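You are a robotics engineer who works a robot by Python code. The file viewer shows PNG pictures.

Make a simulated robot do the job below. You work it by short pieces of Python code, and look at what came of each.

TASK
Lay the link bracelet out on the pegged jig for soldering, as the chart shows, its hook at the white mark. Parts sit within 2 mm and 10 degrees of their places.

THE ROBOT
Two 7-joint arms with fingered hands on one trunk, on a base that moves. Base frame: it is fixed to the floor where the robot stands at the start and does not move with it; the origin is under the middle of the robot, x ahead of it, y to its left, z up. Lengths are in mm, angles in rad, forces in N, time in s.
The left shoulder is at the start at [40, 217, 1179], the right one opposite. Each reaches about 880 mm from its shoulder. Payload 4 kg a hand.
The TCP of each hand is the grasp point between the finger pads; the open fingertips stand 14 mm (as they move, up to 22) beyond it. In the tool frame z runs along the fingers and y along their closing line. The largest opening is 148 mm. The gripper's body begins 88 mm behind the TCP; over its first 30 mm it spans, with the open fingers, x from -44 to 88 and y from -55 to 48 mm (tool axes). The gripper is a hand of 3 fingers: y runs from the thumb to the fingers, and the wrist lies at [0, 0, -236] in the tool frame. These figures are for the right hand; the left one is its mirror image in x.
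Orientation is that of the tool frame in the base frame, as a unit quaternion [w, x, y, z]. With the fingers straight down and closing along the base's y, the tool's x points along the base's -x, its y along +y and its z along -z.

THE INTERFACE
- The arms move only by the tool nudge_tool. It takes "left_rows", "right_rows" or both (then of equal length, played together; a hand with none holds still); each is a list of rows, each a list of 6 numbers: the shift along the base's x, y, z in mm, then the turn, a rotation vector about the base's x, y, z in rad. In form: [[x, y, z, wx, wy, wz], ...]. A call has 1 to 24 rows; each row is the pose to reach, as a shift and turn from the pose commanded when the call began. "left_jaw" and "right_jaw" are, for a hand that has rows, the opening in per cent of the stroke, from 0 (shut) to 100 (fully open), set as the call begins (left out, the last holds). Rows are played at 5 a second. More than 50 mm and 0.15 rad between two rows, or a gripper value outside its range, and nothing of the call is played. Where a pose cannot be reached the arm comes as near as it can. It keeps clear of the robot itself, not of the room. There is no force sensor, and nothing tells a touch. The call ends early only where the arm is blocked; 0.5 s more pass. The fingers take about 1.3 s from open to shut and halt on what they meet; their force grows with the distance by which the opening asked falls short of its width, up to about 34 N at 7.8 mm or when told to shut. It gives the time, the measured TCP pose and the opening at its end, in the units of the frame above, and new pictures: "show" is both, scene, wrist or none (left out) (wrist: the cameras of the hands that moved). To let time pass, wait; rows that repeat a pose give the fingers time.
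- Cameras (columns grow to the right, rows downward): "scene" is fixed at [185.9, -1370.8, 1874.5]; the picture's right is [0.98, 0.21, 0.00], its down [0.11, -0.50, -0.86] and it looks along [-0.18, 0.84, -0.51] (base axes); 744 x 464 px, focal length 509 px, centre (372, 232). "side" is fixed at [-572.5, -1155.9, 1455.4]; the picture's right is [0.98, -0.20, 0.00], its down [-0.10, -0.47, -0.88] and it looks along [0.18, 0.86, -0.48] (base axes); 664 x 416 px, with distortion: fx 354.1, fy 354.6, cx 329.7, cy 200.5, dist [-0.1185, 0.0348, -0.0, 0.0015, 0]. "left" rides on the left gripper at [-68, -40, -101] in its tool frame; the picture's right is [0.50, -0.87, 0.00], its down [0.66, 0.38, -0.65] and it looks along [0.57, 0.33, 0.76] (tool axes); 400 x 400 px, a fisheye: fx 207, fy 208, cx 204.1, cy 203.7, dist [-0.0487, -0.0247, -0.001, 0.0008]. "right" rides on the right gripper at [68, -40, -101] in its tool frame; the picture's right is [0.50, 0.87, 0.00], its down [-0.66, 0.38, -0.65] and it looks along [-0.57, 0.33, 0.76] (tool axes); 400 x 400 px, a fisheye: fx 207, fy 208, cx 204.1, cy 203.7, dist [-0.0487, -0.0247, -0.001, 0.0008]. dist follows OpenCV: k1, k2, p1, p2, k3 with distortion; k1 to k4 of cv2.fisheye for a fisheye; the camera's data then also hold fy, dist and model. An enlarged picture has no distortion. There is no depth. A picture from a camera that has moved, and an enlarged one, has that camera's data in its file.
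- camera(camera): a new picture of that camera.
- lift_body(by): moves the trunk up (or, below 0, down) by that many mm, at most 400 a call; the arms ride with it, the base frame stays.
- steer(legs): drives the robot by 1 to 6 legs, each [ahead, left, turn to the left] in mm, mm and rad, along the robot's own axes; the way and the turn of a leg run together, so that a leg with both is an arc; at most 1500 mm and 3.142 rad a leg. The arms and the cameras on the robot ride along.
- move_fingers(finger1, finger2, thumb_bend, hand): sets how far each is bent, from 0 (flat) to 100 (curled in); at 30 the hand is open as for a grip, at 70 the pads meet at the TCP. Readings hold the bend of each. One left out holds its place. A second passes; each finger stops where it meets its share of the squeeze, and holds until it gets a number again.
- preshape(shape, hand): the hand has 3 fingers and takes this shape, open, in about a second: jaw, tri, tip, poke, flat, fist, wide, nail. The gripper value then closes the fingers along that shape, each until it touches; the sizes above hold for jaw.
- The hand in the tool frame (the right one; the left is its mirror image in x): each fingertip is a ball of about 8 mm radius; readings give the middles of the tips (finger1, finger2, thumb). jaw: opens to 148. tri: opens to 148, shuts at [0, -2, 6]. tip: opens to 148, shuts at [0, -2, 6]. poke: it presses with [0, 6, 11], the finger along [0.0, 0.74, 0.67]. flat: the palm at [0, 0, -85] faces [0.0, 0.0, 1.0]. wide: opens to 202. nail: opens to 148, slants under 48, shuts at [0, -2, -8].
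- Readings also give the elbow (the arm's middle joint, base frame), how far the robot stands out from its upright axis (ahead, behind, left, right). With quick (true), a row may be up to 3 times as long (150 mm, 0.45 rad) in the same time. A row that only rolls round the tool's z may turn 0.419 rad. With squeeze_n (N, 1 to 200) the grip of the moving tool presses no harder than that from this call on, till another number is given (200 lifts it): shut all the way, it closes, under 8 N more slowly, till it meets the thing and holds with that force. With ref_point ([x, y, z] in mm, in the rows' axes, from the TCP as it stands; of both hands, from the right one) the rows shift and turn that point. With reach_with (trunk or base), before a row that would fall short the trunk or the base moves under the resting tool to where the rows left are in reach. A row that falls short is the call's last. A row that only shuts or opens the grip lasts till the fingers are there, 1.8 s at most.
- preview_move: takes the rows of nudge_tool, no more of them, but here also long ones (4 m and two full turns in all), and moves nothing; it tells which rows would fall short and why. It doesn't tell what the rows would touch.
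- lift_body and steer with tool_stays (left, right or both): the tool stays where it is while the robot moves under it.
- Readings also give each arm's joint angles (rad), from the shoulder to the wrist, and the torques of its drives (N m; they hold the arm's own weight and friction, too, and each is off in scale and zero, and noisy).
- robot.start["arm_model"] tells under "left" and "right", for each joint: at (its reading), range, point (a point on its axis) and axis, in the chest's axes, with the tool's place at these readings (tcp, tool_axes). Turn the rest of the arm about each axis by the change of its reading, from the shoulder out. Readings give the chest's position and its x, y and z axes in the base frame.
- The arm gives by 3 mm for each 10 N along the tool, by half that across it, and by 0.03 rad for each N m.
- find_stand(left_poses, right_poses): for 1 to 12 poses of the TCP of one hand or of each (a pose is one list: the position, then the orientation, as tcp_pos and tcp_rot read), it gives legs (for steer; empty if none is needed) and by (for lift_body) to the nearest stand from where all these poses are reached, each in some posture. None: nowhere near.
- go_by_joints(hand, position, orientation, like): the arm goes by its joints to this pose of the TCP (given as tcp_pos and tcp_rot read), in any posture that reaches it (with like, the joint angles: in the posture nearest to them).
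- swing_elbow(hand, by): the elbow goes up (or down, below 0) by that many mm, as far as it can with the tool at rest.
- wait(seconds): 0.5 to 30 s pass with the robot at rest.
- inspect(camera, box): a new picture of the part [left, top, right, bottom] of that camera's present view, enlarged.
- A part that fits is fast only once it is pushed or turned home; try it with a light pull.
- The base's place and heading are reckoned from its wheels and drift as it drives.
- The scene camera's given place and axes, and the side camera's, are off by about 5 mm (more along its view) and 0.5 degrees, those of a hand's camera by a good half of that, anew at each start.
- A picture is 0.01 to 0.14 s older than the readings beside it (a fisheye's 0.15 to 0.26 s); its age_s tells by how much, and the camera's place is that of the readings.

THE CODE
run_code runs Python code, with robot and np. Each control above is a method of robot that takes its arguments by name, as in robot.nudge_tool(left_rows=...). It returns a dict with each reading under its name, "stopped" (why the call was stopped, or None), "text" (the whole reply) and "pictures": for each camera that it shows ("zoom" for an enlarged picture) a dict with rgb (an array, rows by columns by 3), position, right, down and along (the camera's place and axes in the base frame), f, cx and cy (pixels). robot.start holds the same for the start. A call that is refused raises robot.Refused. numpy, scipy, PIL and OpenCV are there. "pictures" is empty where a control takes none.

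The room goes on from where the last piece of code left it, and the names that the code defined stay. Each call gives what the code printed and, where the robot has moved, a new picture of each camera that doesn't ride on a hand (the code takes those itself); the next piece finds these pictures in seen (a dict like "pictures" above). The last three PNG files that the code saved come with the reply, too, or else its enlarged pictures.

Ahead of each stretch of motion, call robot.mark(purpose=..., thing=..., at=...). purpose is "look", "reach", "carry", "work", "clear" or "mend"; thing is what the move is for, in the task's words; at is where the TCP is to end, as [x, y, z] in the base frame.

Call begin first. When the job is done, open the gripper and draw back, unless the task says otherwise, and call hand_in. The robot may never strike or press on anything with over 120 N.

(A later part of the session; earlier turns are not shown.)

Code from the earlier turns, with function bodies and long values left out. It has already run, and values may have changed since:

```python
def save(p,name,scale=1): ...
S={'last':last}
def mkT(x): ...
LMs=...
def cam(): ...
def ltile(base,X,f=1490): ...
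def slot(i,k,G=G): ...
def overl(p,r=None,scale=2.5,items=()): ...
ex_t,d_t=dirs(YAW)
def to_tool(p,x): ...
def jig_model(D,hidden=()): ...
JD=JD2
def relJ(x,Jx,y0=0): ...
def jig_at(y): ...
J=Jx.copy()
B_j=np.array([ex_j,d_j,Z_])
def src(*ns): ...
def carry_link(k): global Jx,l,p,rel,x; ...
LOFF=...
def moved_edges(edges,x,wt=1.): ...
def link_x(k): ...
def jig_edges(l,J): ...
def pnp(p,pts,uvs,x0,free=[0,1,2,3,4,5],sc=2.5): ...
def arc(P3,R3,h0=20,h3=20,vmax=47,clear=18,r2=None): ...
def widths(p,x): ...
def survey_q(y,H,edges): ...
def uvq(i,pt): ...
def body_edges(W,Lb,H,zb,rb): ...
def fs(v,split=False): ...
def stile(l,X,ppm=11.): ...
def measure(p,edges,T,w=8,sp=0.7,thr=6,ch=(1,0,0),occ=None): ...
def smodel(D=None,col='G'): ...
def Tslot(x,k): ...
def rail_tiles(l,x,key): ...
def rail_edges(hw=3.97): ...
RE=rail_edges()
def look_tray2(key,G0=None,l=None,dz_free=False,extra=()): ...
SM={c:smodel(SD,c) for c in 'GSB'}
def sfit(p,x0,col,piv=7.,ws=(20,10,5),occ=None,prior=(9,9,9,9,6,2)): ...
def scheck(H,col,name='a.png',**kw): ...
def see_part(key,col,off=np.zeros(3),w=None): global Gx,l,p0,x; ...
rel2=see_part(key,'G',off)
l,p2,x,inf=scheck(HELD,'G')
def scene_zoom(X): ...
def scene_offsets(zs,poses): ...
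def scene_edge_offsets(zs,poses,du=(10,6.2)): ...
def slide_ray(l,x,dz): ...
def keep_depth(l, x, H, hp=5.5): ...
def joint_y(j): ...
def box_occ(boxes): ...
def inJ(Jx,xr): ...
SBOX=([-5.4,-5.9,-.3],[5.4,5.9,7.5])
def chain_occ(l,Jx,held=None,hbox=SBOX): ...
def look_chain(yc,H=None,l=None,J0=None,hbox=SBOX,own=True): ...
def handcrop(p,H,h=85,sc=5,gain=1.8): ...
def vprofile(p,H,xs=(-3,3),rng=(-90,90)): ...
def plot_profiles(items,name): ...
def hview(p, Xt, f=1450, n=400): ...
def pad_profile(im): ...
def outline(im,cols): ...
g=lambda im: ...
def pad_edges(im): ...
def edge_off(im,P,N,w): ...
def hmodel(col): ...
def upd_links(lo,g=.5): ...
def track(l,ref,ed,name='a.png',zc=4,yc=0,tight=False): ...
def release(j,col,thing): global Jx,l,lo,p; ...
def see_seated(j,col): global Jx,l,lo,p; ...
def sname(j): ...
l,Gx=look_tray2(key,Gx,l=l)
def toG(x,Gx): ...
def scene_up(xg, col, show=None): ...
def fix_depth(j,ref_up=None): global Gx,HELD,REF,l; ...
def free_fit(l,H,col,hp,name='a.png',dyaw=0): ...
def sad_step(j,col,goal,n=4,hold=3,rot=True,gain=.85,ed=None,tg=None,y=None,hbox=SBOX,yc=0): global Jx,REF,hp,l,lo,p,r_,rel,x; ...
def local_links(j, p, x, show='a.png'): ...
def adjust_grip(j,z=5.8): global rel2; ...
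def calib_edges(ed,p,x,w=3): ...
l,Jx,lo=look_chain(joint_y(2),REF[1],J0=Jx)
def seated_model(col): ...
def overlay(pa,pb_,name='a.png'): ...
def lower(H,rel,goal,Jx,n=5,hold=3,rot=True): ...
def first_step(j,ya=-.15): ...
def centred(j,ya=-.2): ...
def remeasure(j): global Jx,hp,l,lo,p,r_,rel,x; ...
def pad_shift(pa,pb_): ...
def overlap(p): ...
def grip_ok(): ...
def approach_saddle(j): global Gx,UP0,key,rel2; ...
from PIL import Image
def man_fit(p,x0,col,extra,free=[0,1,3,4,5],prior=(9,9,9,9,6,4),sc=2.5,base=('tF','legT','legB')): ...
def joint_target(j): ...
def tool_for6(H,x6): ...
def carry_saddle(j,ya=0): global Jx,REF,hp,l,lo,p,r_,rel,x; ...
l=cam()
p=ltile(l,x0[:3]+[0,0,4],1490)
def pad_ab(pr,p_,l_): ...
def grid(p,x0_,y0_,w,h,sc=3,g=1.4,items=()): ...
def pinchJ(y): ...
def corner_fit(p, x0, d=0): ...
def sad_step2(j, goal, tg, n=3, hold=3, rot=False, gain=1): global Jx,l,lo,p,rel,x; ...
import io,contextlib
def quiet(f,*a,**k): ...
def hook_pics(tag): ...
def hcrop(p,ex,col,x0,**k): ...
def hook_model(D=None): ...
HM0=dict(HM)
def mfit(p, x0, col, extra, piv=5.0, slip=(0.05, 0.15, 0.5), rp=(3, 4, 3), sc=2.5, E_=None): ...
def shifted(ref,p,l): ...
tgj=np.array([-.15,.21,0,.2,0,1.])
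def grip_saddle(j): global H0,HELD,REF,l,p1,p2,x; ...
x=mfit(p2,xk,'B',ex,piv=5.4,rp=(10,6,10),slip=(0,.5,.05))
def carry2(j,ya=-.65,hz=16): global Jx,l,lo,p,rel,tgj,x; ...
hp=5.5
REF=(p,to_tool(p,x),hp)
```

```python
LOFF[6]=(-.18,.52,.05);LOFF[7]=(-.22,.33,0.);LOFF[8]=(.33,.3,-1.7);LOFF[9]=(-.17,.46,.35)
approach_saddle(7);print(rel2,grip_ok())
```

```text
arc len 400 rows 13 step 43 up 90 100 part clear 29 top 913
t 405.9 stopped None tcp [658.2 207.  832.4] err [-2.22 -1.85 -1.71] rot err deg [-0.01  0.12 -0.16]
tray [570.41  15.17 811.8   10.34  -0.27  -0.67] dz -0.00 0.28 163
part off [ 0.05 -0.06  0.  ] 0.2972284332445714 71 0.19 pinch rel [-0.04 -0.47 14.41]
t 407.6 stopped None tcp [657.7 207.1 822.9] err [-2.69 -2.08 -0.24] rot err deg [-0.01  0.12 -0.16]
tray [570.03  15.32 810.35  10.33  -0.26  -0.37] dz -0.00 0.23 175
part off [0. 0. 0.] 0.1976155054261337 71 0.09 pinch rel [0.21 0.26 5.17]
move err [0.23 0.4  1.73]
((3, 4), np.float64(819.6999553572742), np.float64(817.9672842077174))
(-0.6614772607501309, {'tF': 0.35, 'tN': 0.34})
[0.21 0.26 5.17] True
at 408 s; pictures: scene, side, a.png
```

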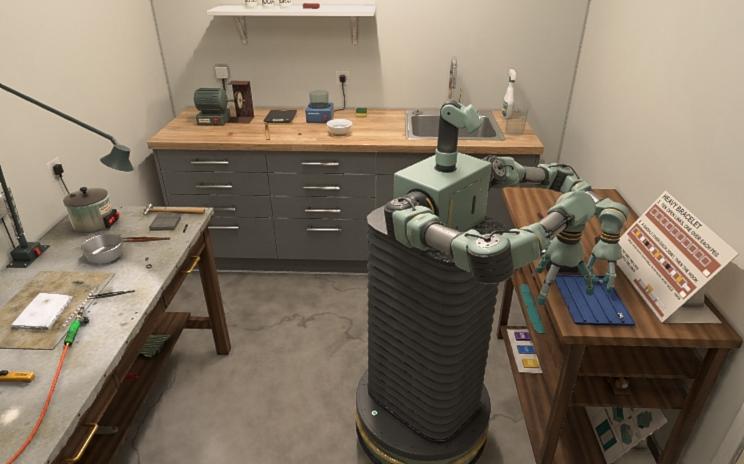

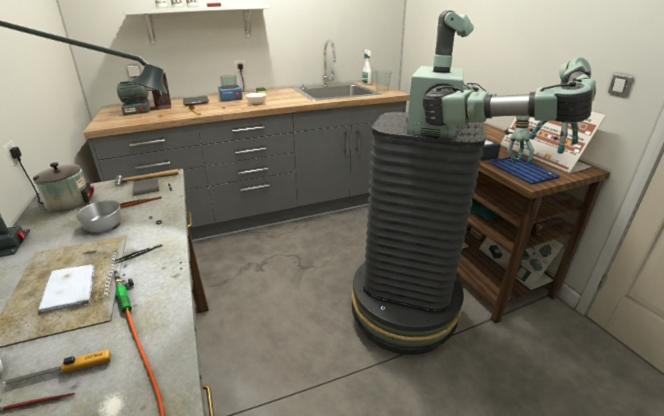

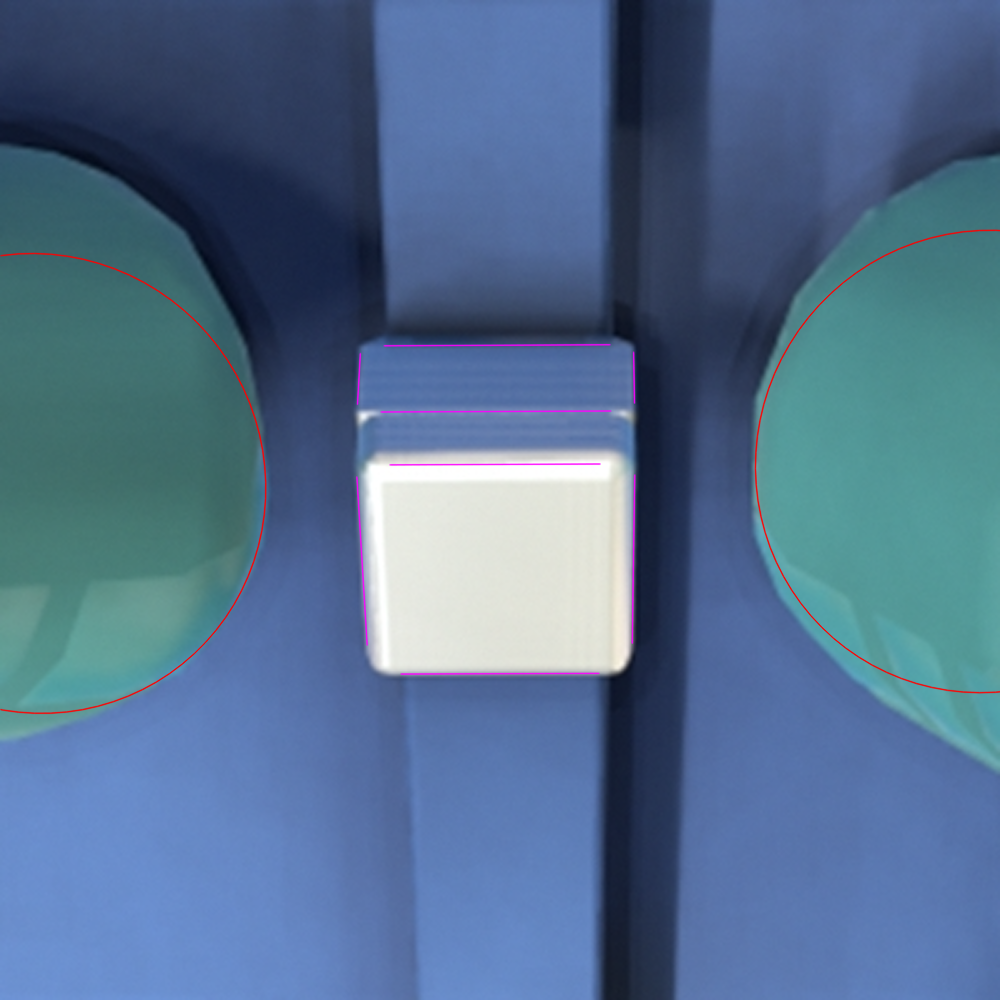

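```python
Gpre=Gx.copy();lpre=l;pre24=ltile(l,slot(2,4,Gx)+[0,0,4],1490)
grip_saddle(7)
Image.fromarray(grid(p2,320,300,360,400,g=1.1)).save('c.png');save({'rgb':np.hstack([pre24['rgb'],l['rgb']])},'a.png')
```

```text
t 409.0 None bend [66.0, 42.0, 67.0] tips [[-12.9, 8.1, 6.0], [-0.4, -14.2, 6.0]] dist 25.56
t 410.6 bend [67.0, 42.0, 67.0] tips [[-10.5, 6.0, 6.2], [-0.4, -14.2, 6.0]] dist 22.59 [657.6, 207.1, 823.0]
gap 8.4
held moved: tips [ 0.78 -0.9  -0.01] top [ 0.8  -0.95 -0.01] [6.79 0.37 0.15] 37 0.17 {'tL': (-0.0, 1), 'tF': (0.1, 10), 'legB': (0.2, 11), 'legT': (0.2, 10)}
t 411.8 stopped None tcp [658.2 207.3 827.5] err [-2.19 -1.88  0.76] rot err deg [-0.01  0.12 -0.16]
gap 8.4
held moved: tips [ 0.06  0.03 -0.  ] top [ 0.06  0.03 -0.  ] [ 0.33 -0.    0.05] 37 0.09 {'tL': (-0.0, 1), 'tF': (0.1, 10), 'legB': (0.3, 11), 'legT': (0.1, 10)}
pinch height 5.172711328009996 5.188889706440955 pads [[1.8, -0.1], [0.8, -0.3]] tilt [7.16 0.45 0.17] overlap 1.1425833839622732
at 412 s; pictures: scene, side, b.png, c.png, a.png
```

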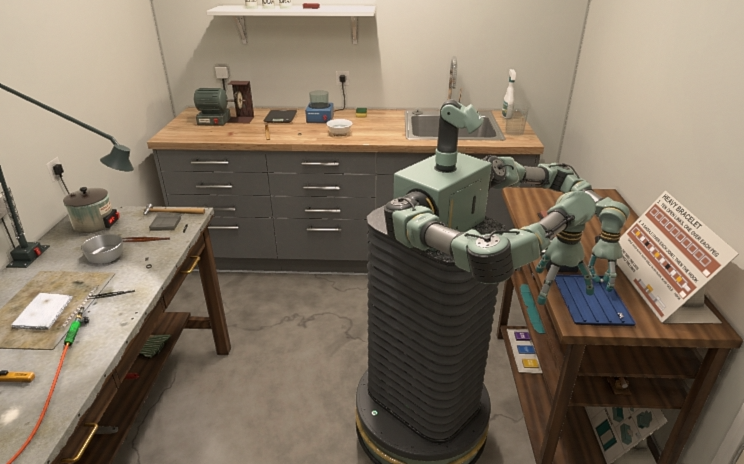

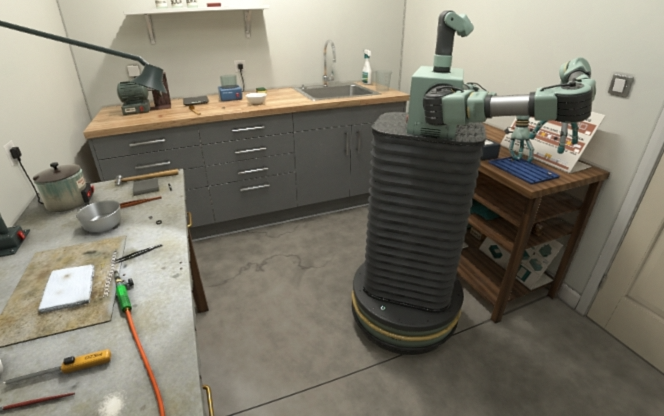

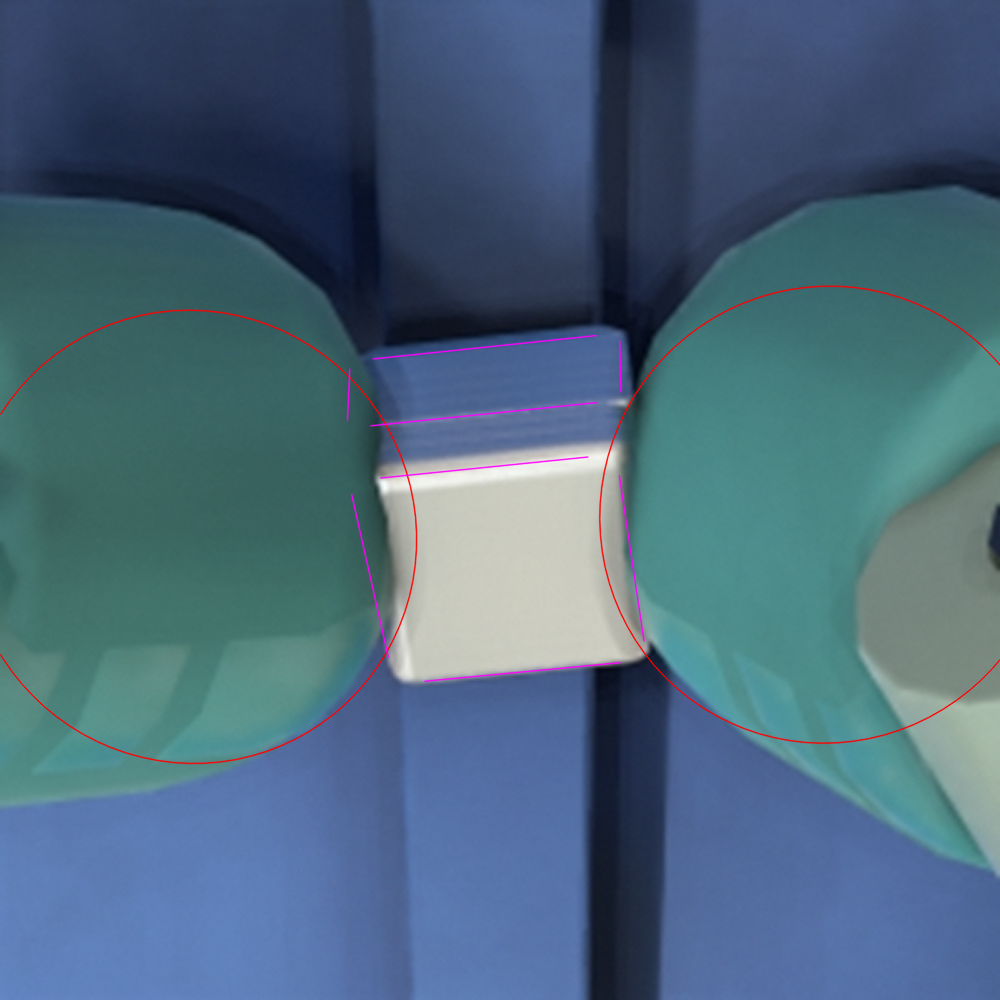

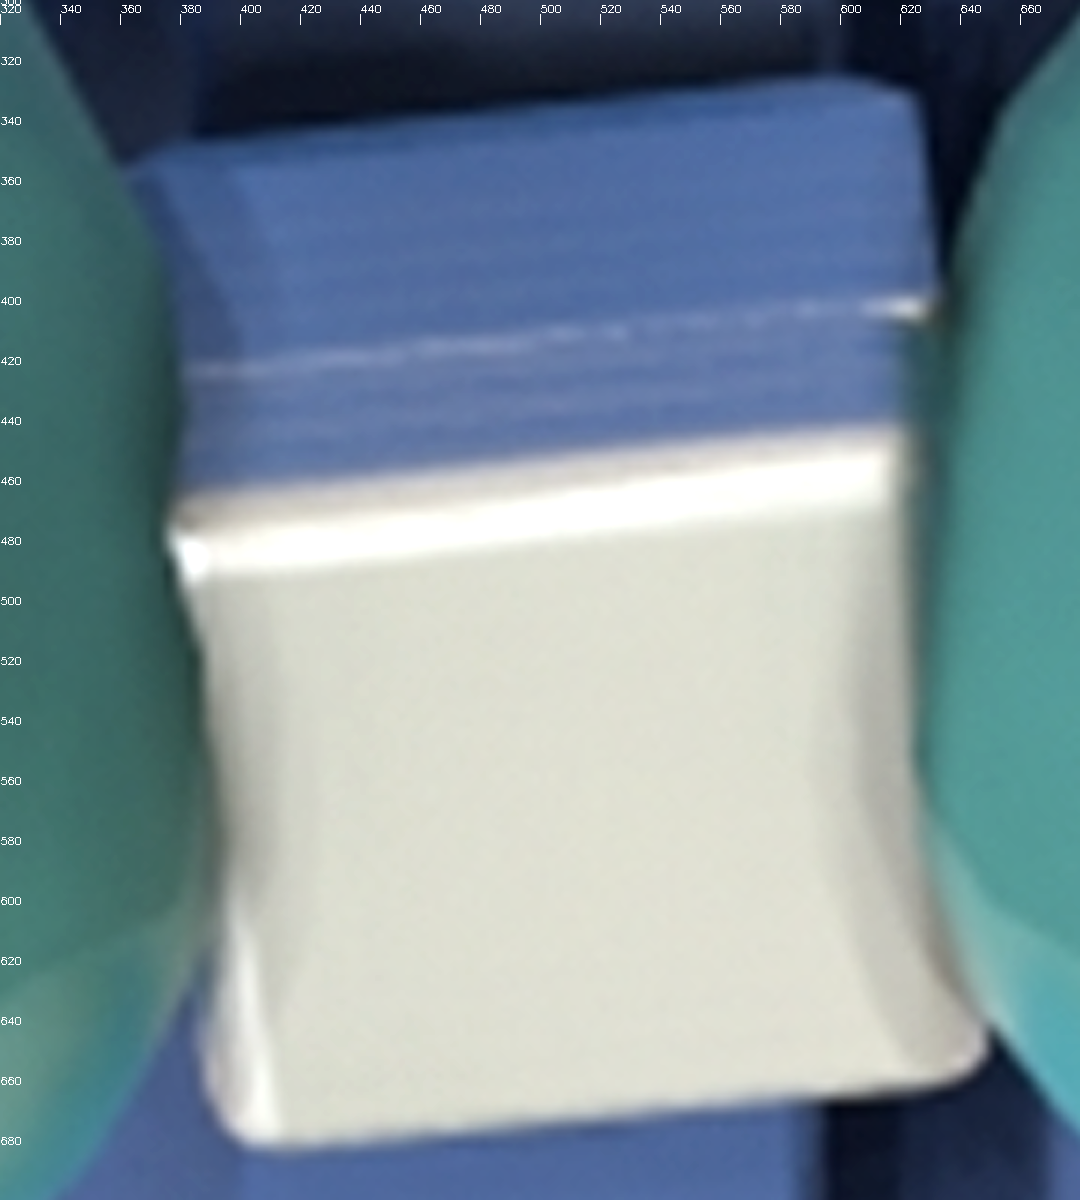

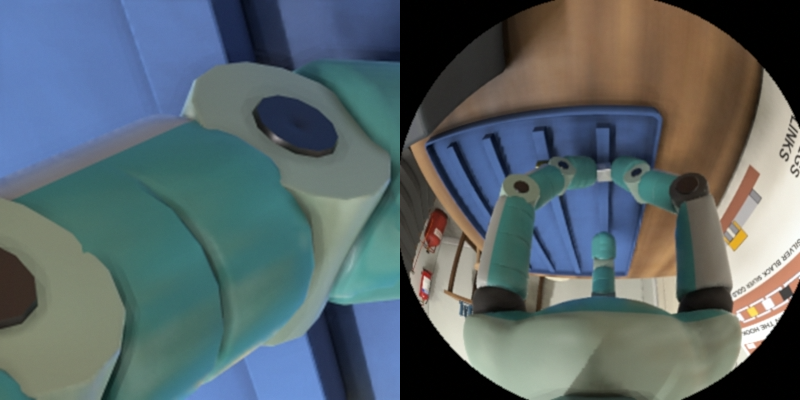

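```python
ex=[('legVR',(625.5,336)),('legVR',(629,365)),('legVR',(632.5,394)),('tL',(385,635)),('tL',(387,655)),('legT',(400,422)),('legT',(500,413)),('legT',(620,401)),('tip',(400,345)),('tip',(580,325.5)),('tF',(430,681)),('tF',(570,668))]
xk=x.copy();x=mfit(p2,xk,'S',ex,piv=5.2,rp=(10,6,10),slip=(0,.5,.05));tl=x[3:]-Gx[3:6];print(tl)
ed=[e for e in HM0['S'] if e['tag']=='tip']+[e for e in SM['S'] if e['tag']!='legB']
save({'rgb':overl(p2,items=[(ed,mkT(x),(255,0,255))])},'b.png')
HELD=to_tool(l,x);REF=(p2,HELD,REF[2]);S['roll']=float(np.clip(tl[2]*.65,-3.8,3.8))
assert np.abs(tl).max()<9
carry2(7,-.9)
Image.fromarray(grid(p,320,300,360,400,g=1.1)).save('c.png')
```

```text
change [ 0.19  0.    0.01 -3.1   0.19  3.31] res [-0.1 -0.   0.  -0.2  0.1  0.2 -0.2 -0.2  0.3  0.9 -0.2 -0.4]
[4.06 0.65 3.49]
arc len 380 rows 12 step 46 up 120 70 part clear 26 top 913
t 415.1 stopped None tcp [548.8 509.  856.7] err [-1.26 -0.69  0.91] rot err deg [0.04 0.35 0.05]
L5 [ 0.19 -0.06  0.36] n67  L6 [-0.01  0.47  0.42] n66  L7 [-0.35  0.4  -0.14] n97  L8 [ 0.33  0.32 -2.21] n33  L9 [-0.15  0.32  0.3 ] n54
chain [515.96 670.81 828.08  11.8    0.18  -0.05] 506 0.28
REL [-0.11 -0.76 16.89 -0.08 -0.11  0.34] target (array([ 0.14,  0.32,  0.  , -0.85,  0.  ,  2.27]), np.float64(0.21416917888811787), np.float64(0.3996688976092938)) pads [[0.5, 0.0], [0.0, -0.2]] overlap 1.1408212158505586 gap 8.4
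at 415 s; pictures: scene, side, b.png, a.png, c.png
```

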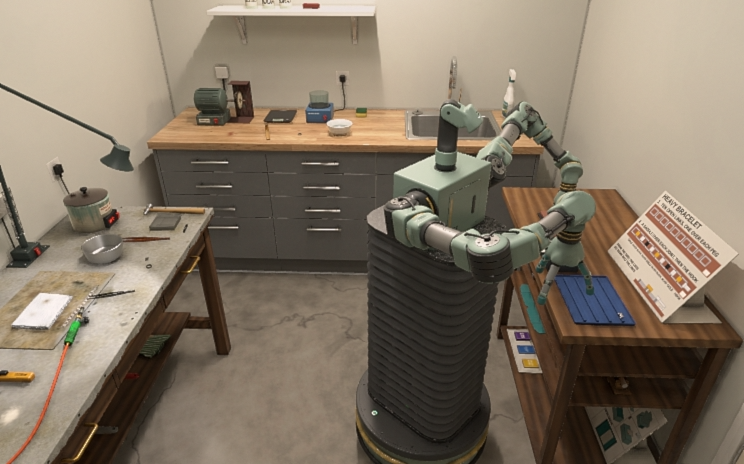

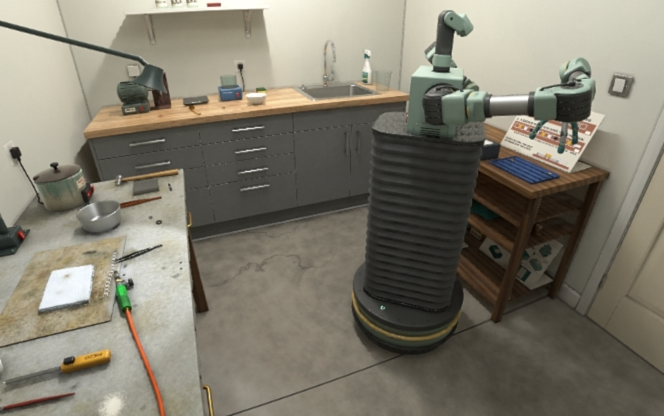

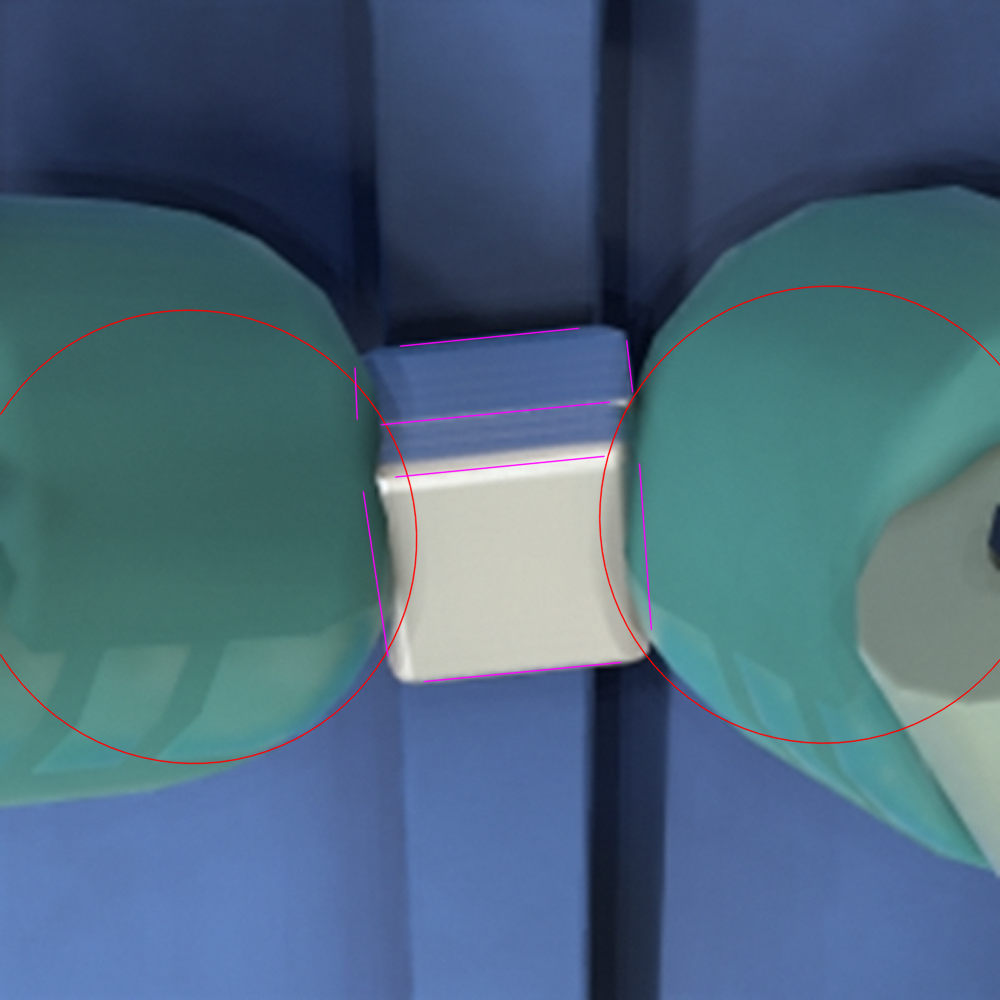

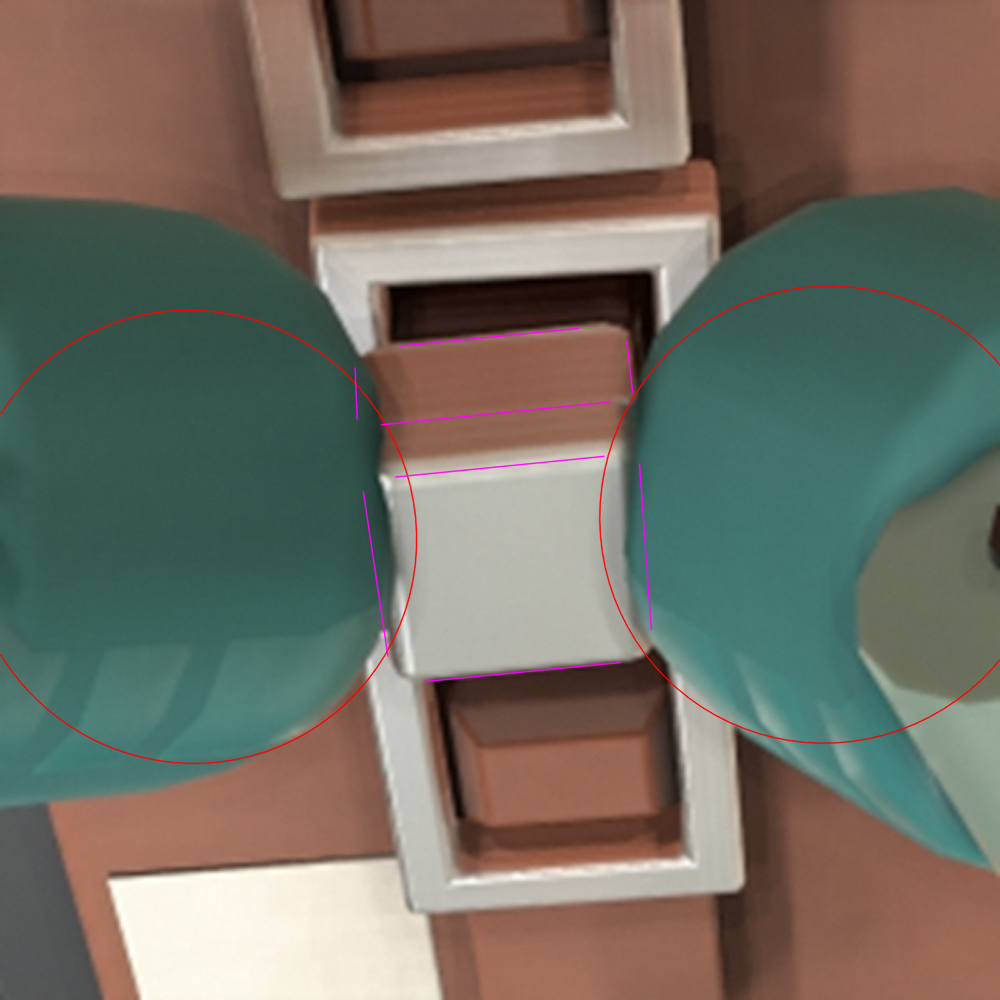

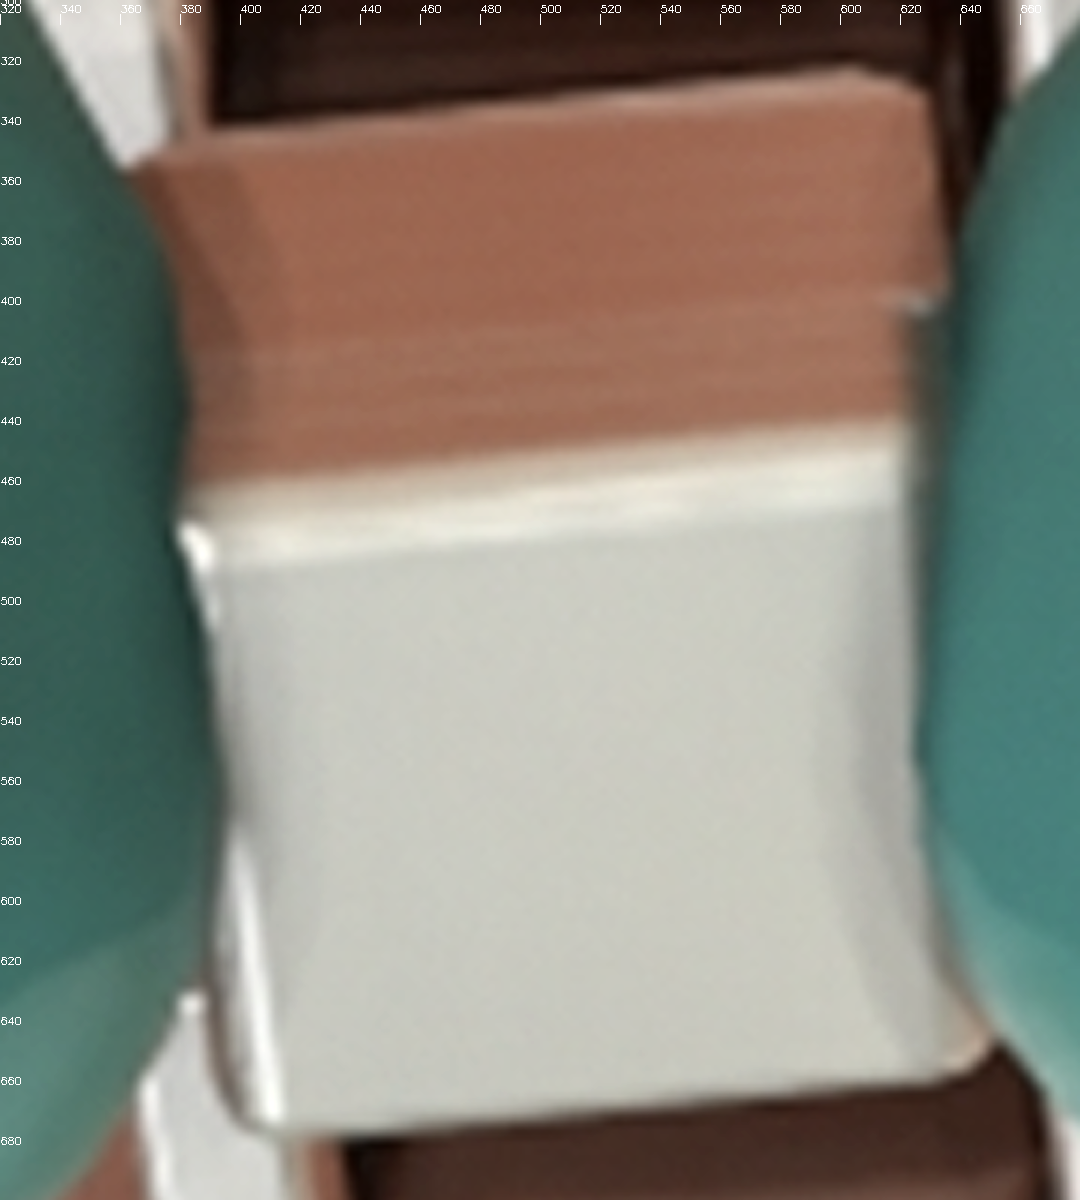

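```python
x[:3]+=np.array([.09,0,-.14])@B_j;hp=5.35;REF=(p,to_tool(p,x),hp);LOFF[7]=(-.32,.37,-.1);tgj=joint_target(7)[0];tgj[3]=-.3;rel=relJ(x,Jx,joint_y(7))-tgj;print(tgj)
sad_step2(7,[0,-.85,8.7],tgj,n=7,hold=2,rot=True,gain=.75);local_links(7,p,x,None);print(S['last']['left_finger_gap'])
```

```text
[ 0.09  0.33  0.   -0.3   0.    2.27]
t 417.0 stopped None tcp [547.5 508.6 849.3] err [-2.54 -1.02  1.57] rot err deg [ 0.01  0.22 -0.28]
L5 [0.14 0.   0.85] n59  L6 [-0.16  0.52  0.11] n59  L7 [-0.35  0.43 -0.03] n72  L9 [-0.18  0.42  0.31] n90
chain [514.69 670.09 829.25  11.74   0.09  -0.35] 426 0.16
REL [ 0.01 -3.    8.3  -0.13  0.03  0.24] arm err [-0.   -2.17 -0.4 ] pads [[2.2, -0.3], [-0.4, -0.2]] overlap 1.1463902909200394 pinch [-0.47 -1.63 13.45]
link y {7: {'oF': 0.41, 'iF': 0.81}, 8: {}} table 0.37 0.3
8.4
at 417 s; pictures: scene, side, a.png
```

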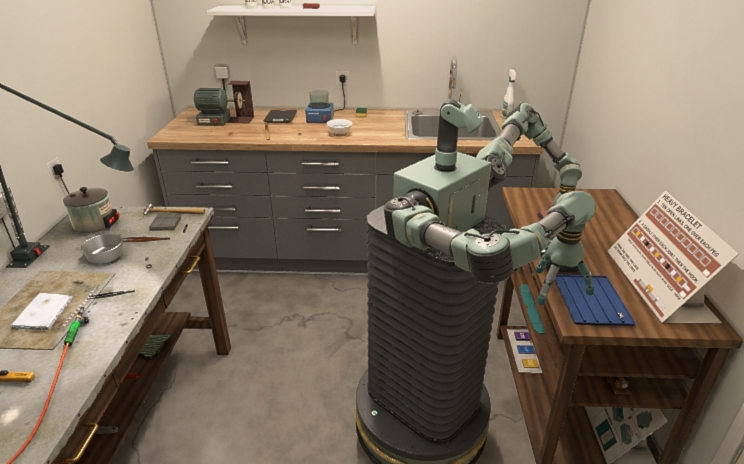

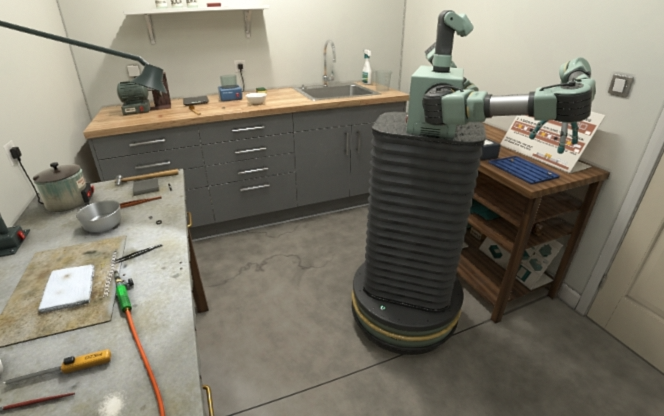

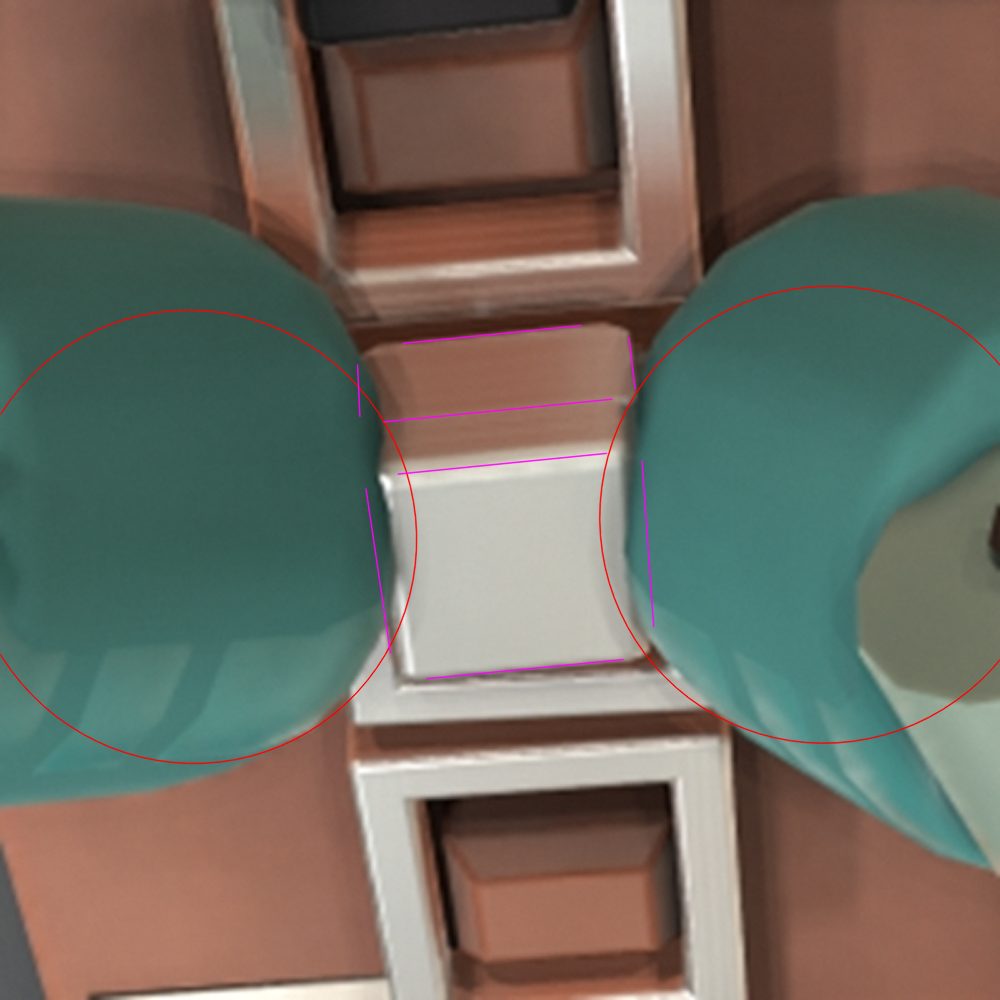

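```python
it=[(LMs,mkT(inJ(Jx,link_x(k))),(0,255,255)) for k in range(4,10)]
save({'rgb':overl(p,items=it+[(ed,mkT(x),(255,0,255))])},'a.png')
pw=ltile(l,inJ(Jx,[0,joint_y(7),3,0,0,0])[:3],520)
save({'rgb':overl(pw,items=it+[(jig_model(JD,range(10)),mkT(Jx),(255,255,0))])},'b.png');print(joint_y(7),relJ(x,Jx,joint_y(7)),l['position'],l['tcp'],p['tcp'])
```

```text
-157.5 [ 0.1  -2.67  8.3  -0.43  0.03  2.51] [535.3  602.97 940.47] [547.13 508.02 849.85] [547.13 508.02 849.85]
at 417 s; pictures: a.png, b.png
```

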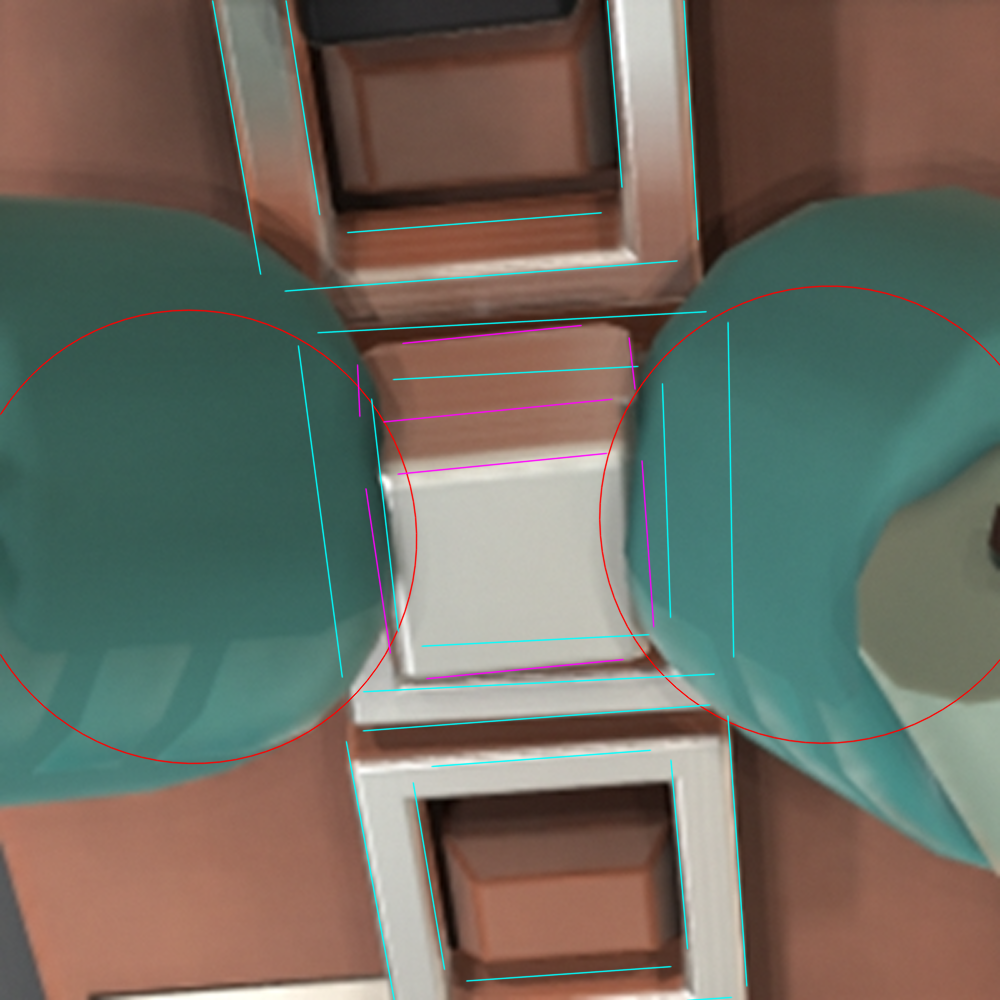

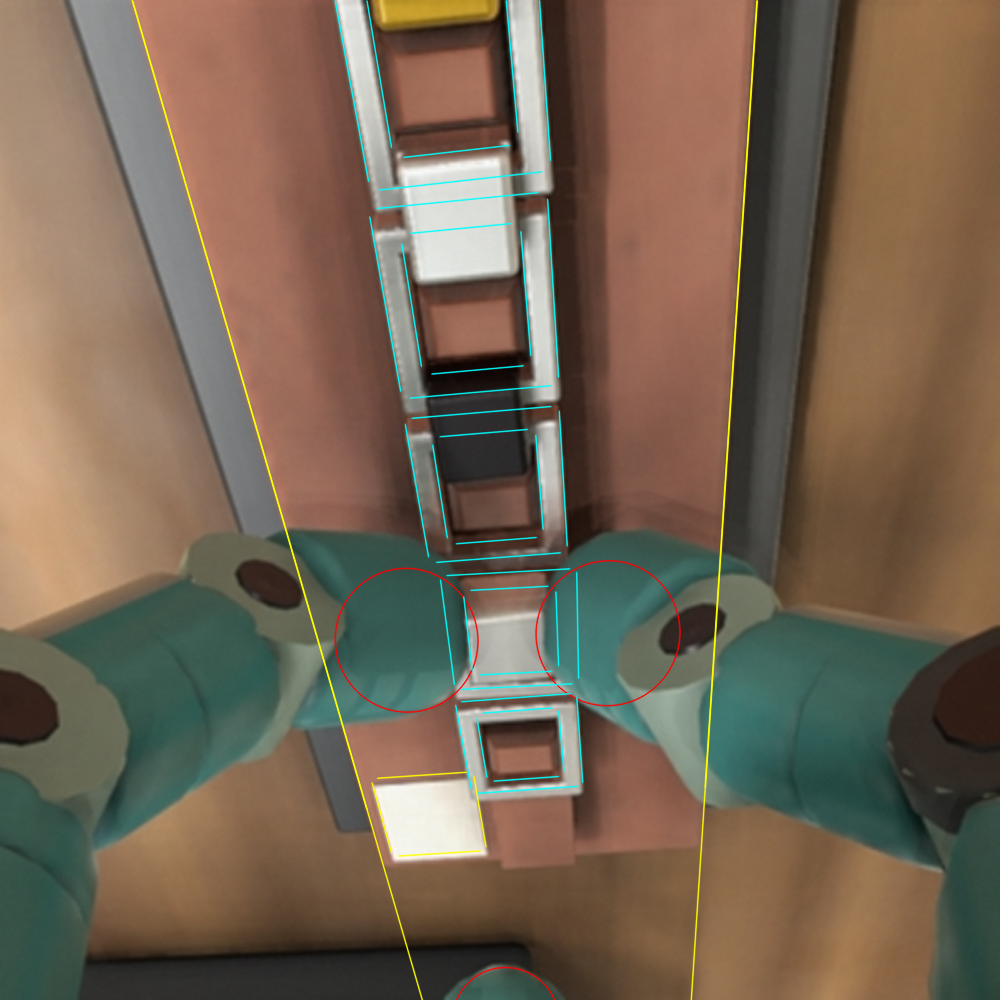

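```python
_lc=look_chain
def look_chain(yc,H=None,l=None,J0=None,hbox=SBOX,own=True):
    l=l or cam();J0=(J if J0 is None else J0).copy();res=[]
    for dy in(0,-2,2):
        Jq=J0.copy();Jq[:3]+=mkT(J0)[0][:,1]*dy
        b=io.StringIO()
        with contextlib.redirect_stdout(b): _,xq,out=_lc(yc,H,l=l,J0=Jq,hbox=hbox,own=own)
        n=int(b.getvalue().strip().split()[-2]);res.append((n,xq,out,b.getvalue(),S['TK'],S['occ']))
    print('starts',[(r[0],round(float(relJ(r[1],J0)[1]),2)) for r in res]);n,xq,out,txt,S['TK'],S['occ']=max(res,key=lambda r:r[0]);print(txt,end='');return l,xq,out
l,Jx,lo=look_chain(joint_y(7),REF[1],l=l,J0=Jx);rel=relJ(x,Jx,joint_y(7))-tgj;print(rel,pinchJ(joint_y(7)));local_links(7,p,x,None)
def show_all(name='a.png'):
    save({'rgb':overl(p,items=[(LMs,mkT(inJ(Jx,link_x(k))),(0,255,255)) for k in range(4,10)]+[(ed,mkT(x),(255,0,255))])},name)
show_all()
```

```text
starts [(531, -1.87), (535, -1.9), (439, -0.1)]
L5 [ 0.18 -0.05  0.86] n66  L6 [-0.18  0.59  0.14] n66  L7 [-0.36  0.54  0.01] n63  L9 [-0.15  0.45  0.38] n115
chain [515.14 668.24 829.54  11.71   0.21  -0.29] 535 0.18
[ 0.01 -1.08  8.34 -0.1  -0.09  0.17] [-0.48  0.3  13.48]
link y {7: {'oF': 0.75, 'iF': 0.5}, 8: {'oF': 0.19}} table 0.37 0.3
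at 417 s; pictures: a.png
```

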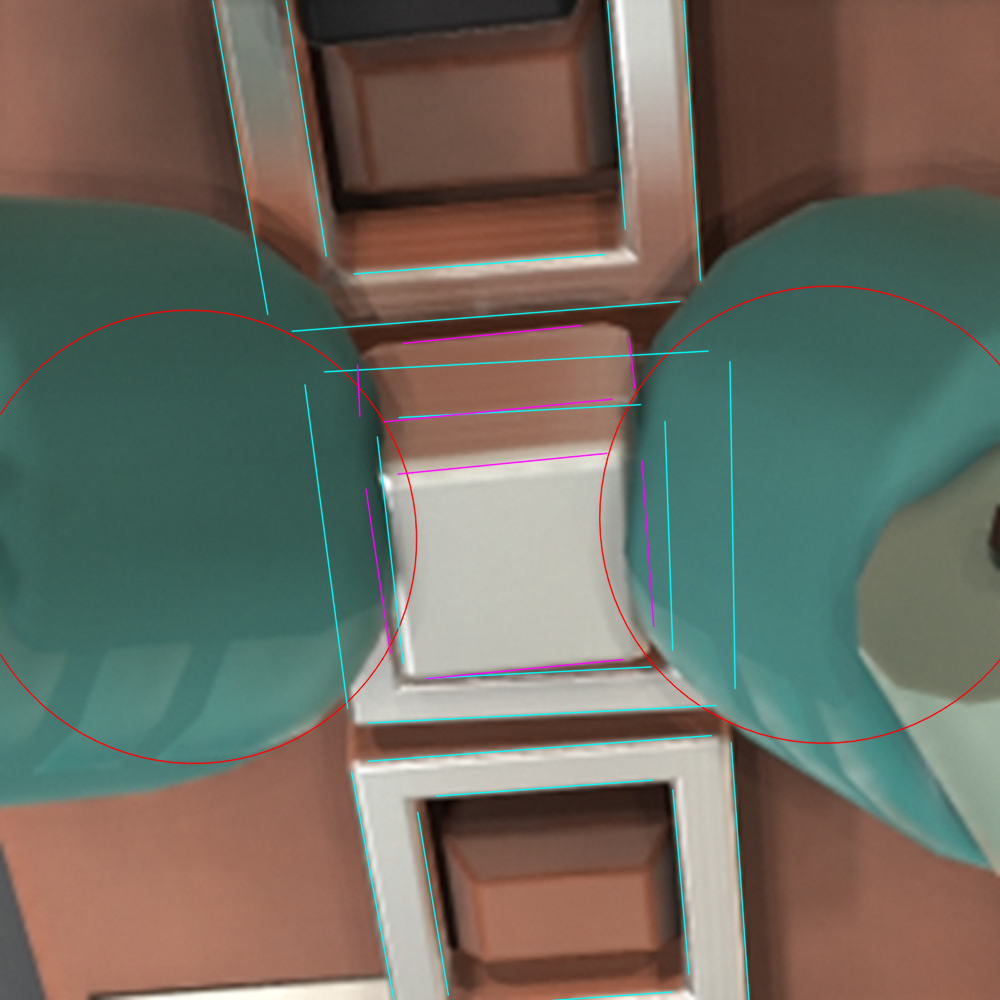

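```python
S['roll']=0
xs=release(7,'S',sname(7))
```

```text
t 418.4 None bend [65.0, 42.0, 65.0] tips [[-15.0, 9.1, 5.7], [-0.2, -17.1, 6.4]] dist 30.1
starts [(586, -0.12), (588, -0.06), (585, -0.29)]
L5 [ 0.1  -0.03  0.88] n66  L6 [-0.2   0.58  0.12] n65  L7 [-0.18  0.38  0.84] n53  L8 [ 0.35  0.38 -1.59] n44  L9 [-0.2   0.41  0.54] n134
chain [515.05 668.16 829.62  11.72   0.2   -0.06] 588 0.24
seated [ 0.07 -0.48  0.3   5.8   0.01  0.02] 33 0.41 {'tL': (0.2, 11), 'tF': (0.3, 10), 'band': (0.1, 12)}
at 418 s; pictures: scene, side, a.png
```

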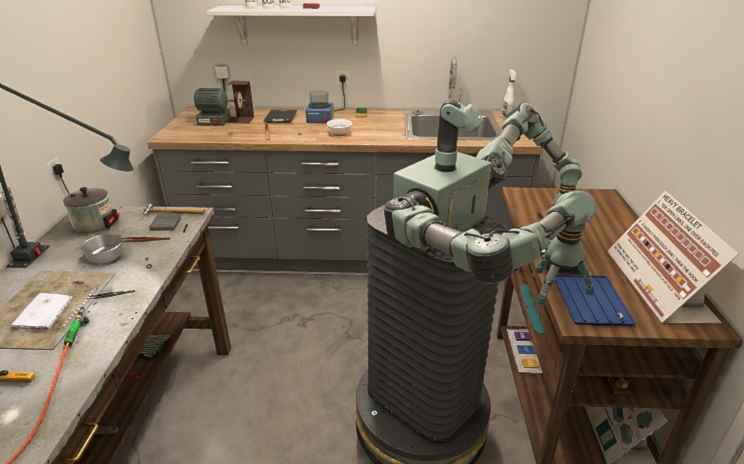

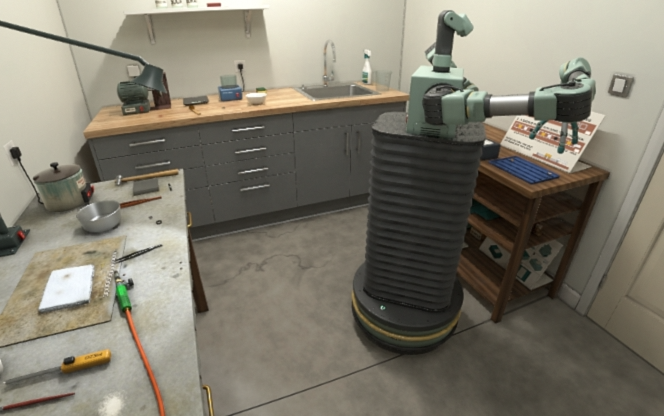

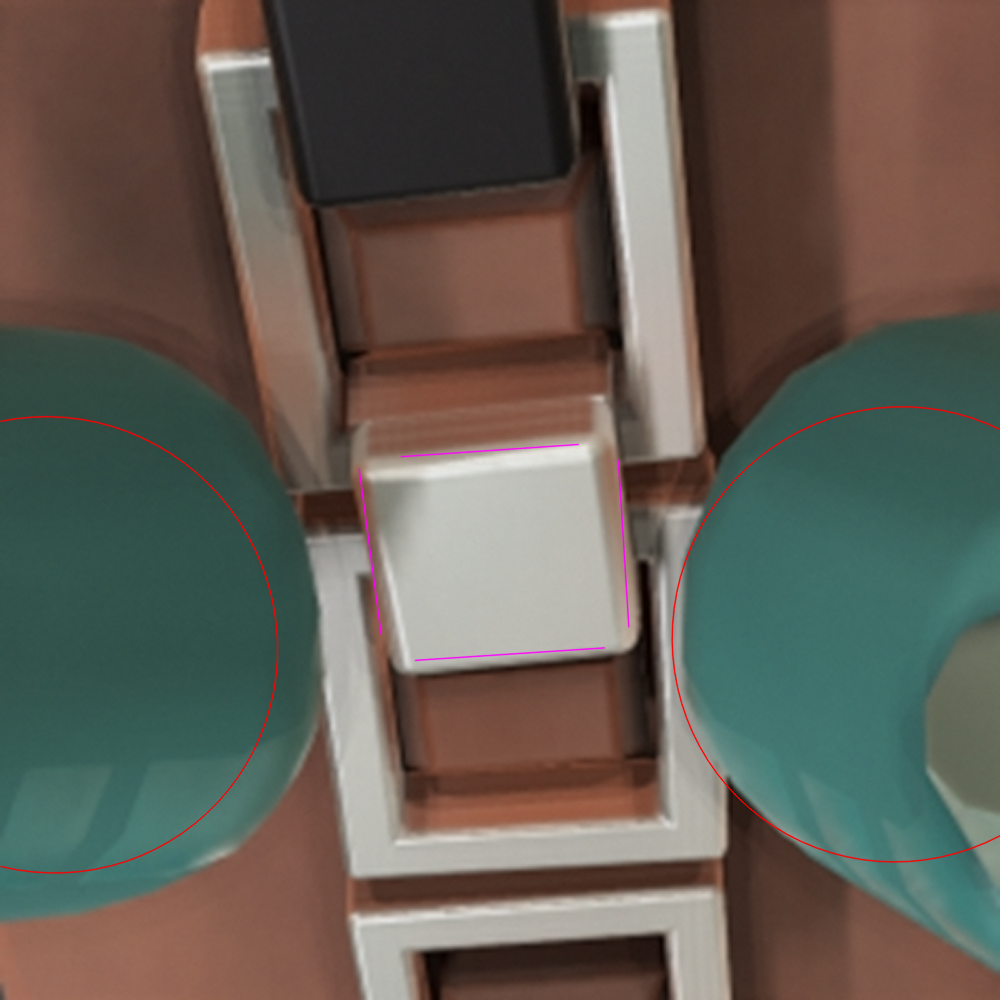

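```python
LOFF[7]=(-.22,.4,.5);LOFF[8]=(.34,.33,-1.6);LOFF[9]=(-.18,.44,.45)
approach_saddle(8);print(rel2,grip_ok())
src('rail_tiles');print([(e['tag'],e['a'].tolist(),e['b'].tolist()) for e in RE][:8])
pe=ltile(l,slot(2,4,Gx)+d_t*22,1000);save({'rgb':overl(pe)},'b.png')
```

```text
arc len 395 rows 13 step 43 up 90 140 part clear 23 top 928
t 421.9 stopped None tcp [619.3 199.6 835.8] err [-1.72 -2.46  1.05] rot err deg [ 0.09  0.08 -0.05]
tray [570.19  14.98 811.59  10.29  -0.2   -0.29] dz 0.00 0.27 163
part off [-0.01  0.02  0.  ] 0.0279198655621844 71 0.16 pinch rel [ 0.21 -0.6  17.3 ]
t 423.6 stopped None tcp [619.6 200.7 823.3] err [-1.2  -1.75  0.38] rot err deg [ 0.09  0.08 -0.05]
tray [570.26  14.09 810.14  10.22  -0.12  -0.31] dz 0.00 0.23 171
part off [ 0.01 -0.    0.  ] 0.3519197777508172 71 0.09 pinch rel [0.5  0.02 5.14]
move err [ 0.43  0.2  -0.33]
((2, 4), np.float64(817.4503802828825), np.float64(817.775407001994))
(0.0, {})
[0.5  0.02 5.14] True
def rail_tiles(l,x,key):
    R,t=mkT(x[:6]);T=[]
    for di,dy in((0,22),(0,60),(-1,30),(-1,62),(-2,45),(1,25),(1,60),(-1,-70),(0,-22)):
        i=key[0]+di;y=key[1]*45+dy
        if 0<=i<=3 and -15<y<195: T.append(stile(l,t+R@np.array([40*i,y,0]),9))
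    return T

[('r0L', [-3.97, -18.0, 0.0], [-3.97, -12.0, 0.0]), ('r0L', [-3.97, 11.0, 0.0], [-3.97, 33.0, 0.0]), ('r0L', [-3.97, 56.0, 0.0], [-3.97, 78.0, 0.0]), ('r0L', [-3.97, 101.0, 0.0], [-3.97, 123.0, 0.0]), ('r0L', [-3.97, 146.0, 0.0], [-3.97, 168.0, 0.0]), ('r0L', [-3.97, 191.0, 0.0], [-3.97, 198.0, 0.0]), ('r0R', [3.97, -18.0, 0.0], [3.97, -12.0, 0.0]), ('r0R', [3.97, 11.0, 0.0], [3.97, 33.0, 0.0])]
at 424 s; pictures: scene, side, a.png, b.png
```

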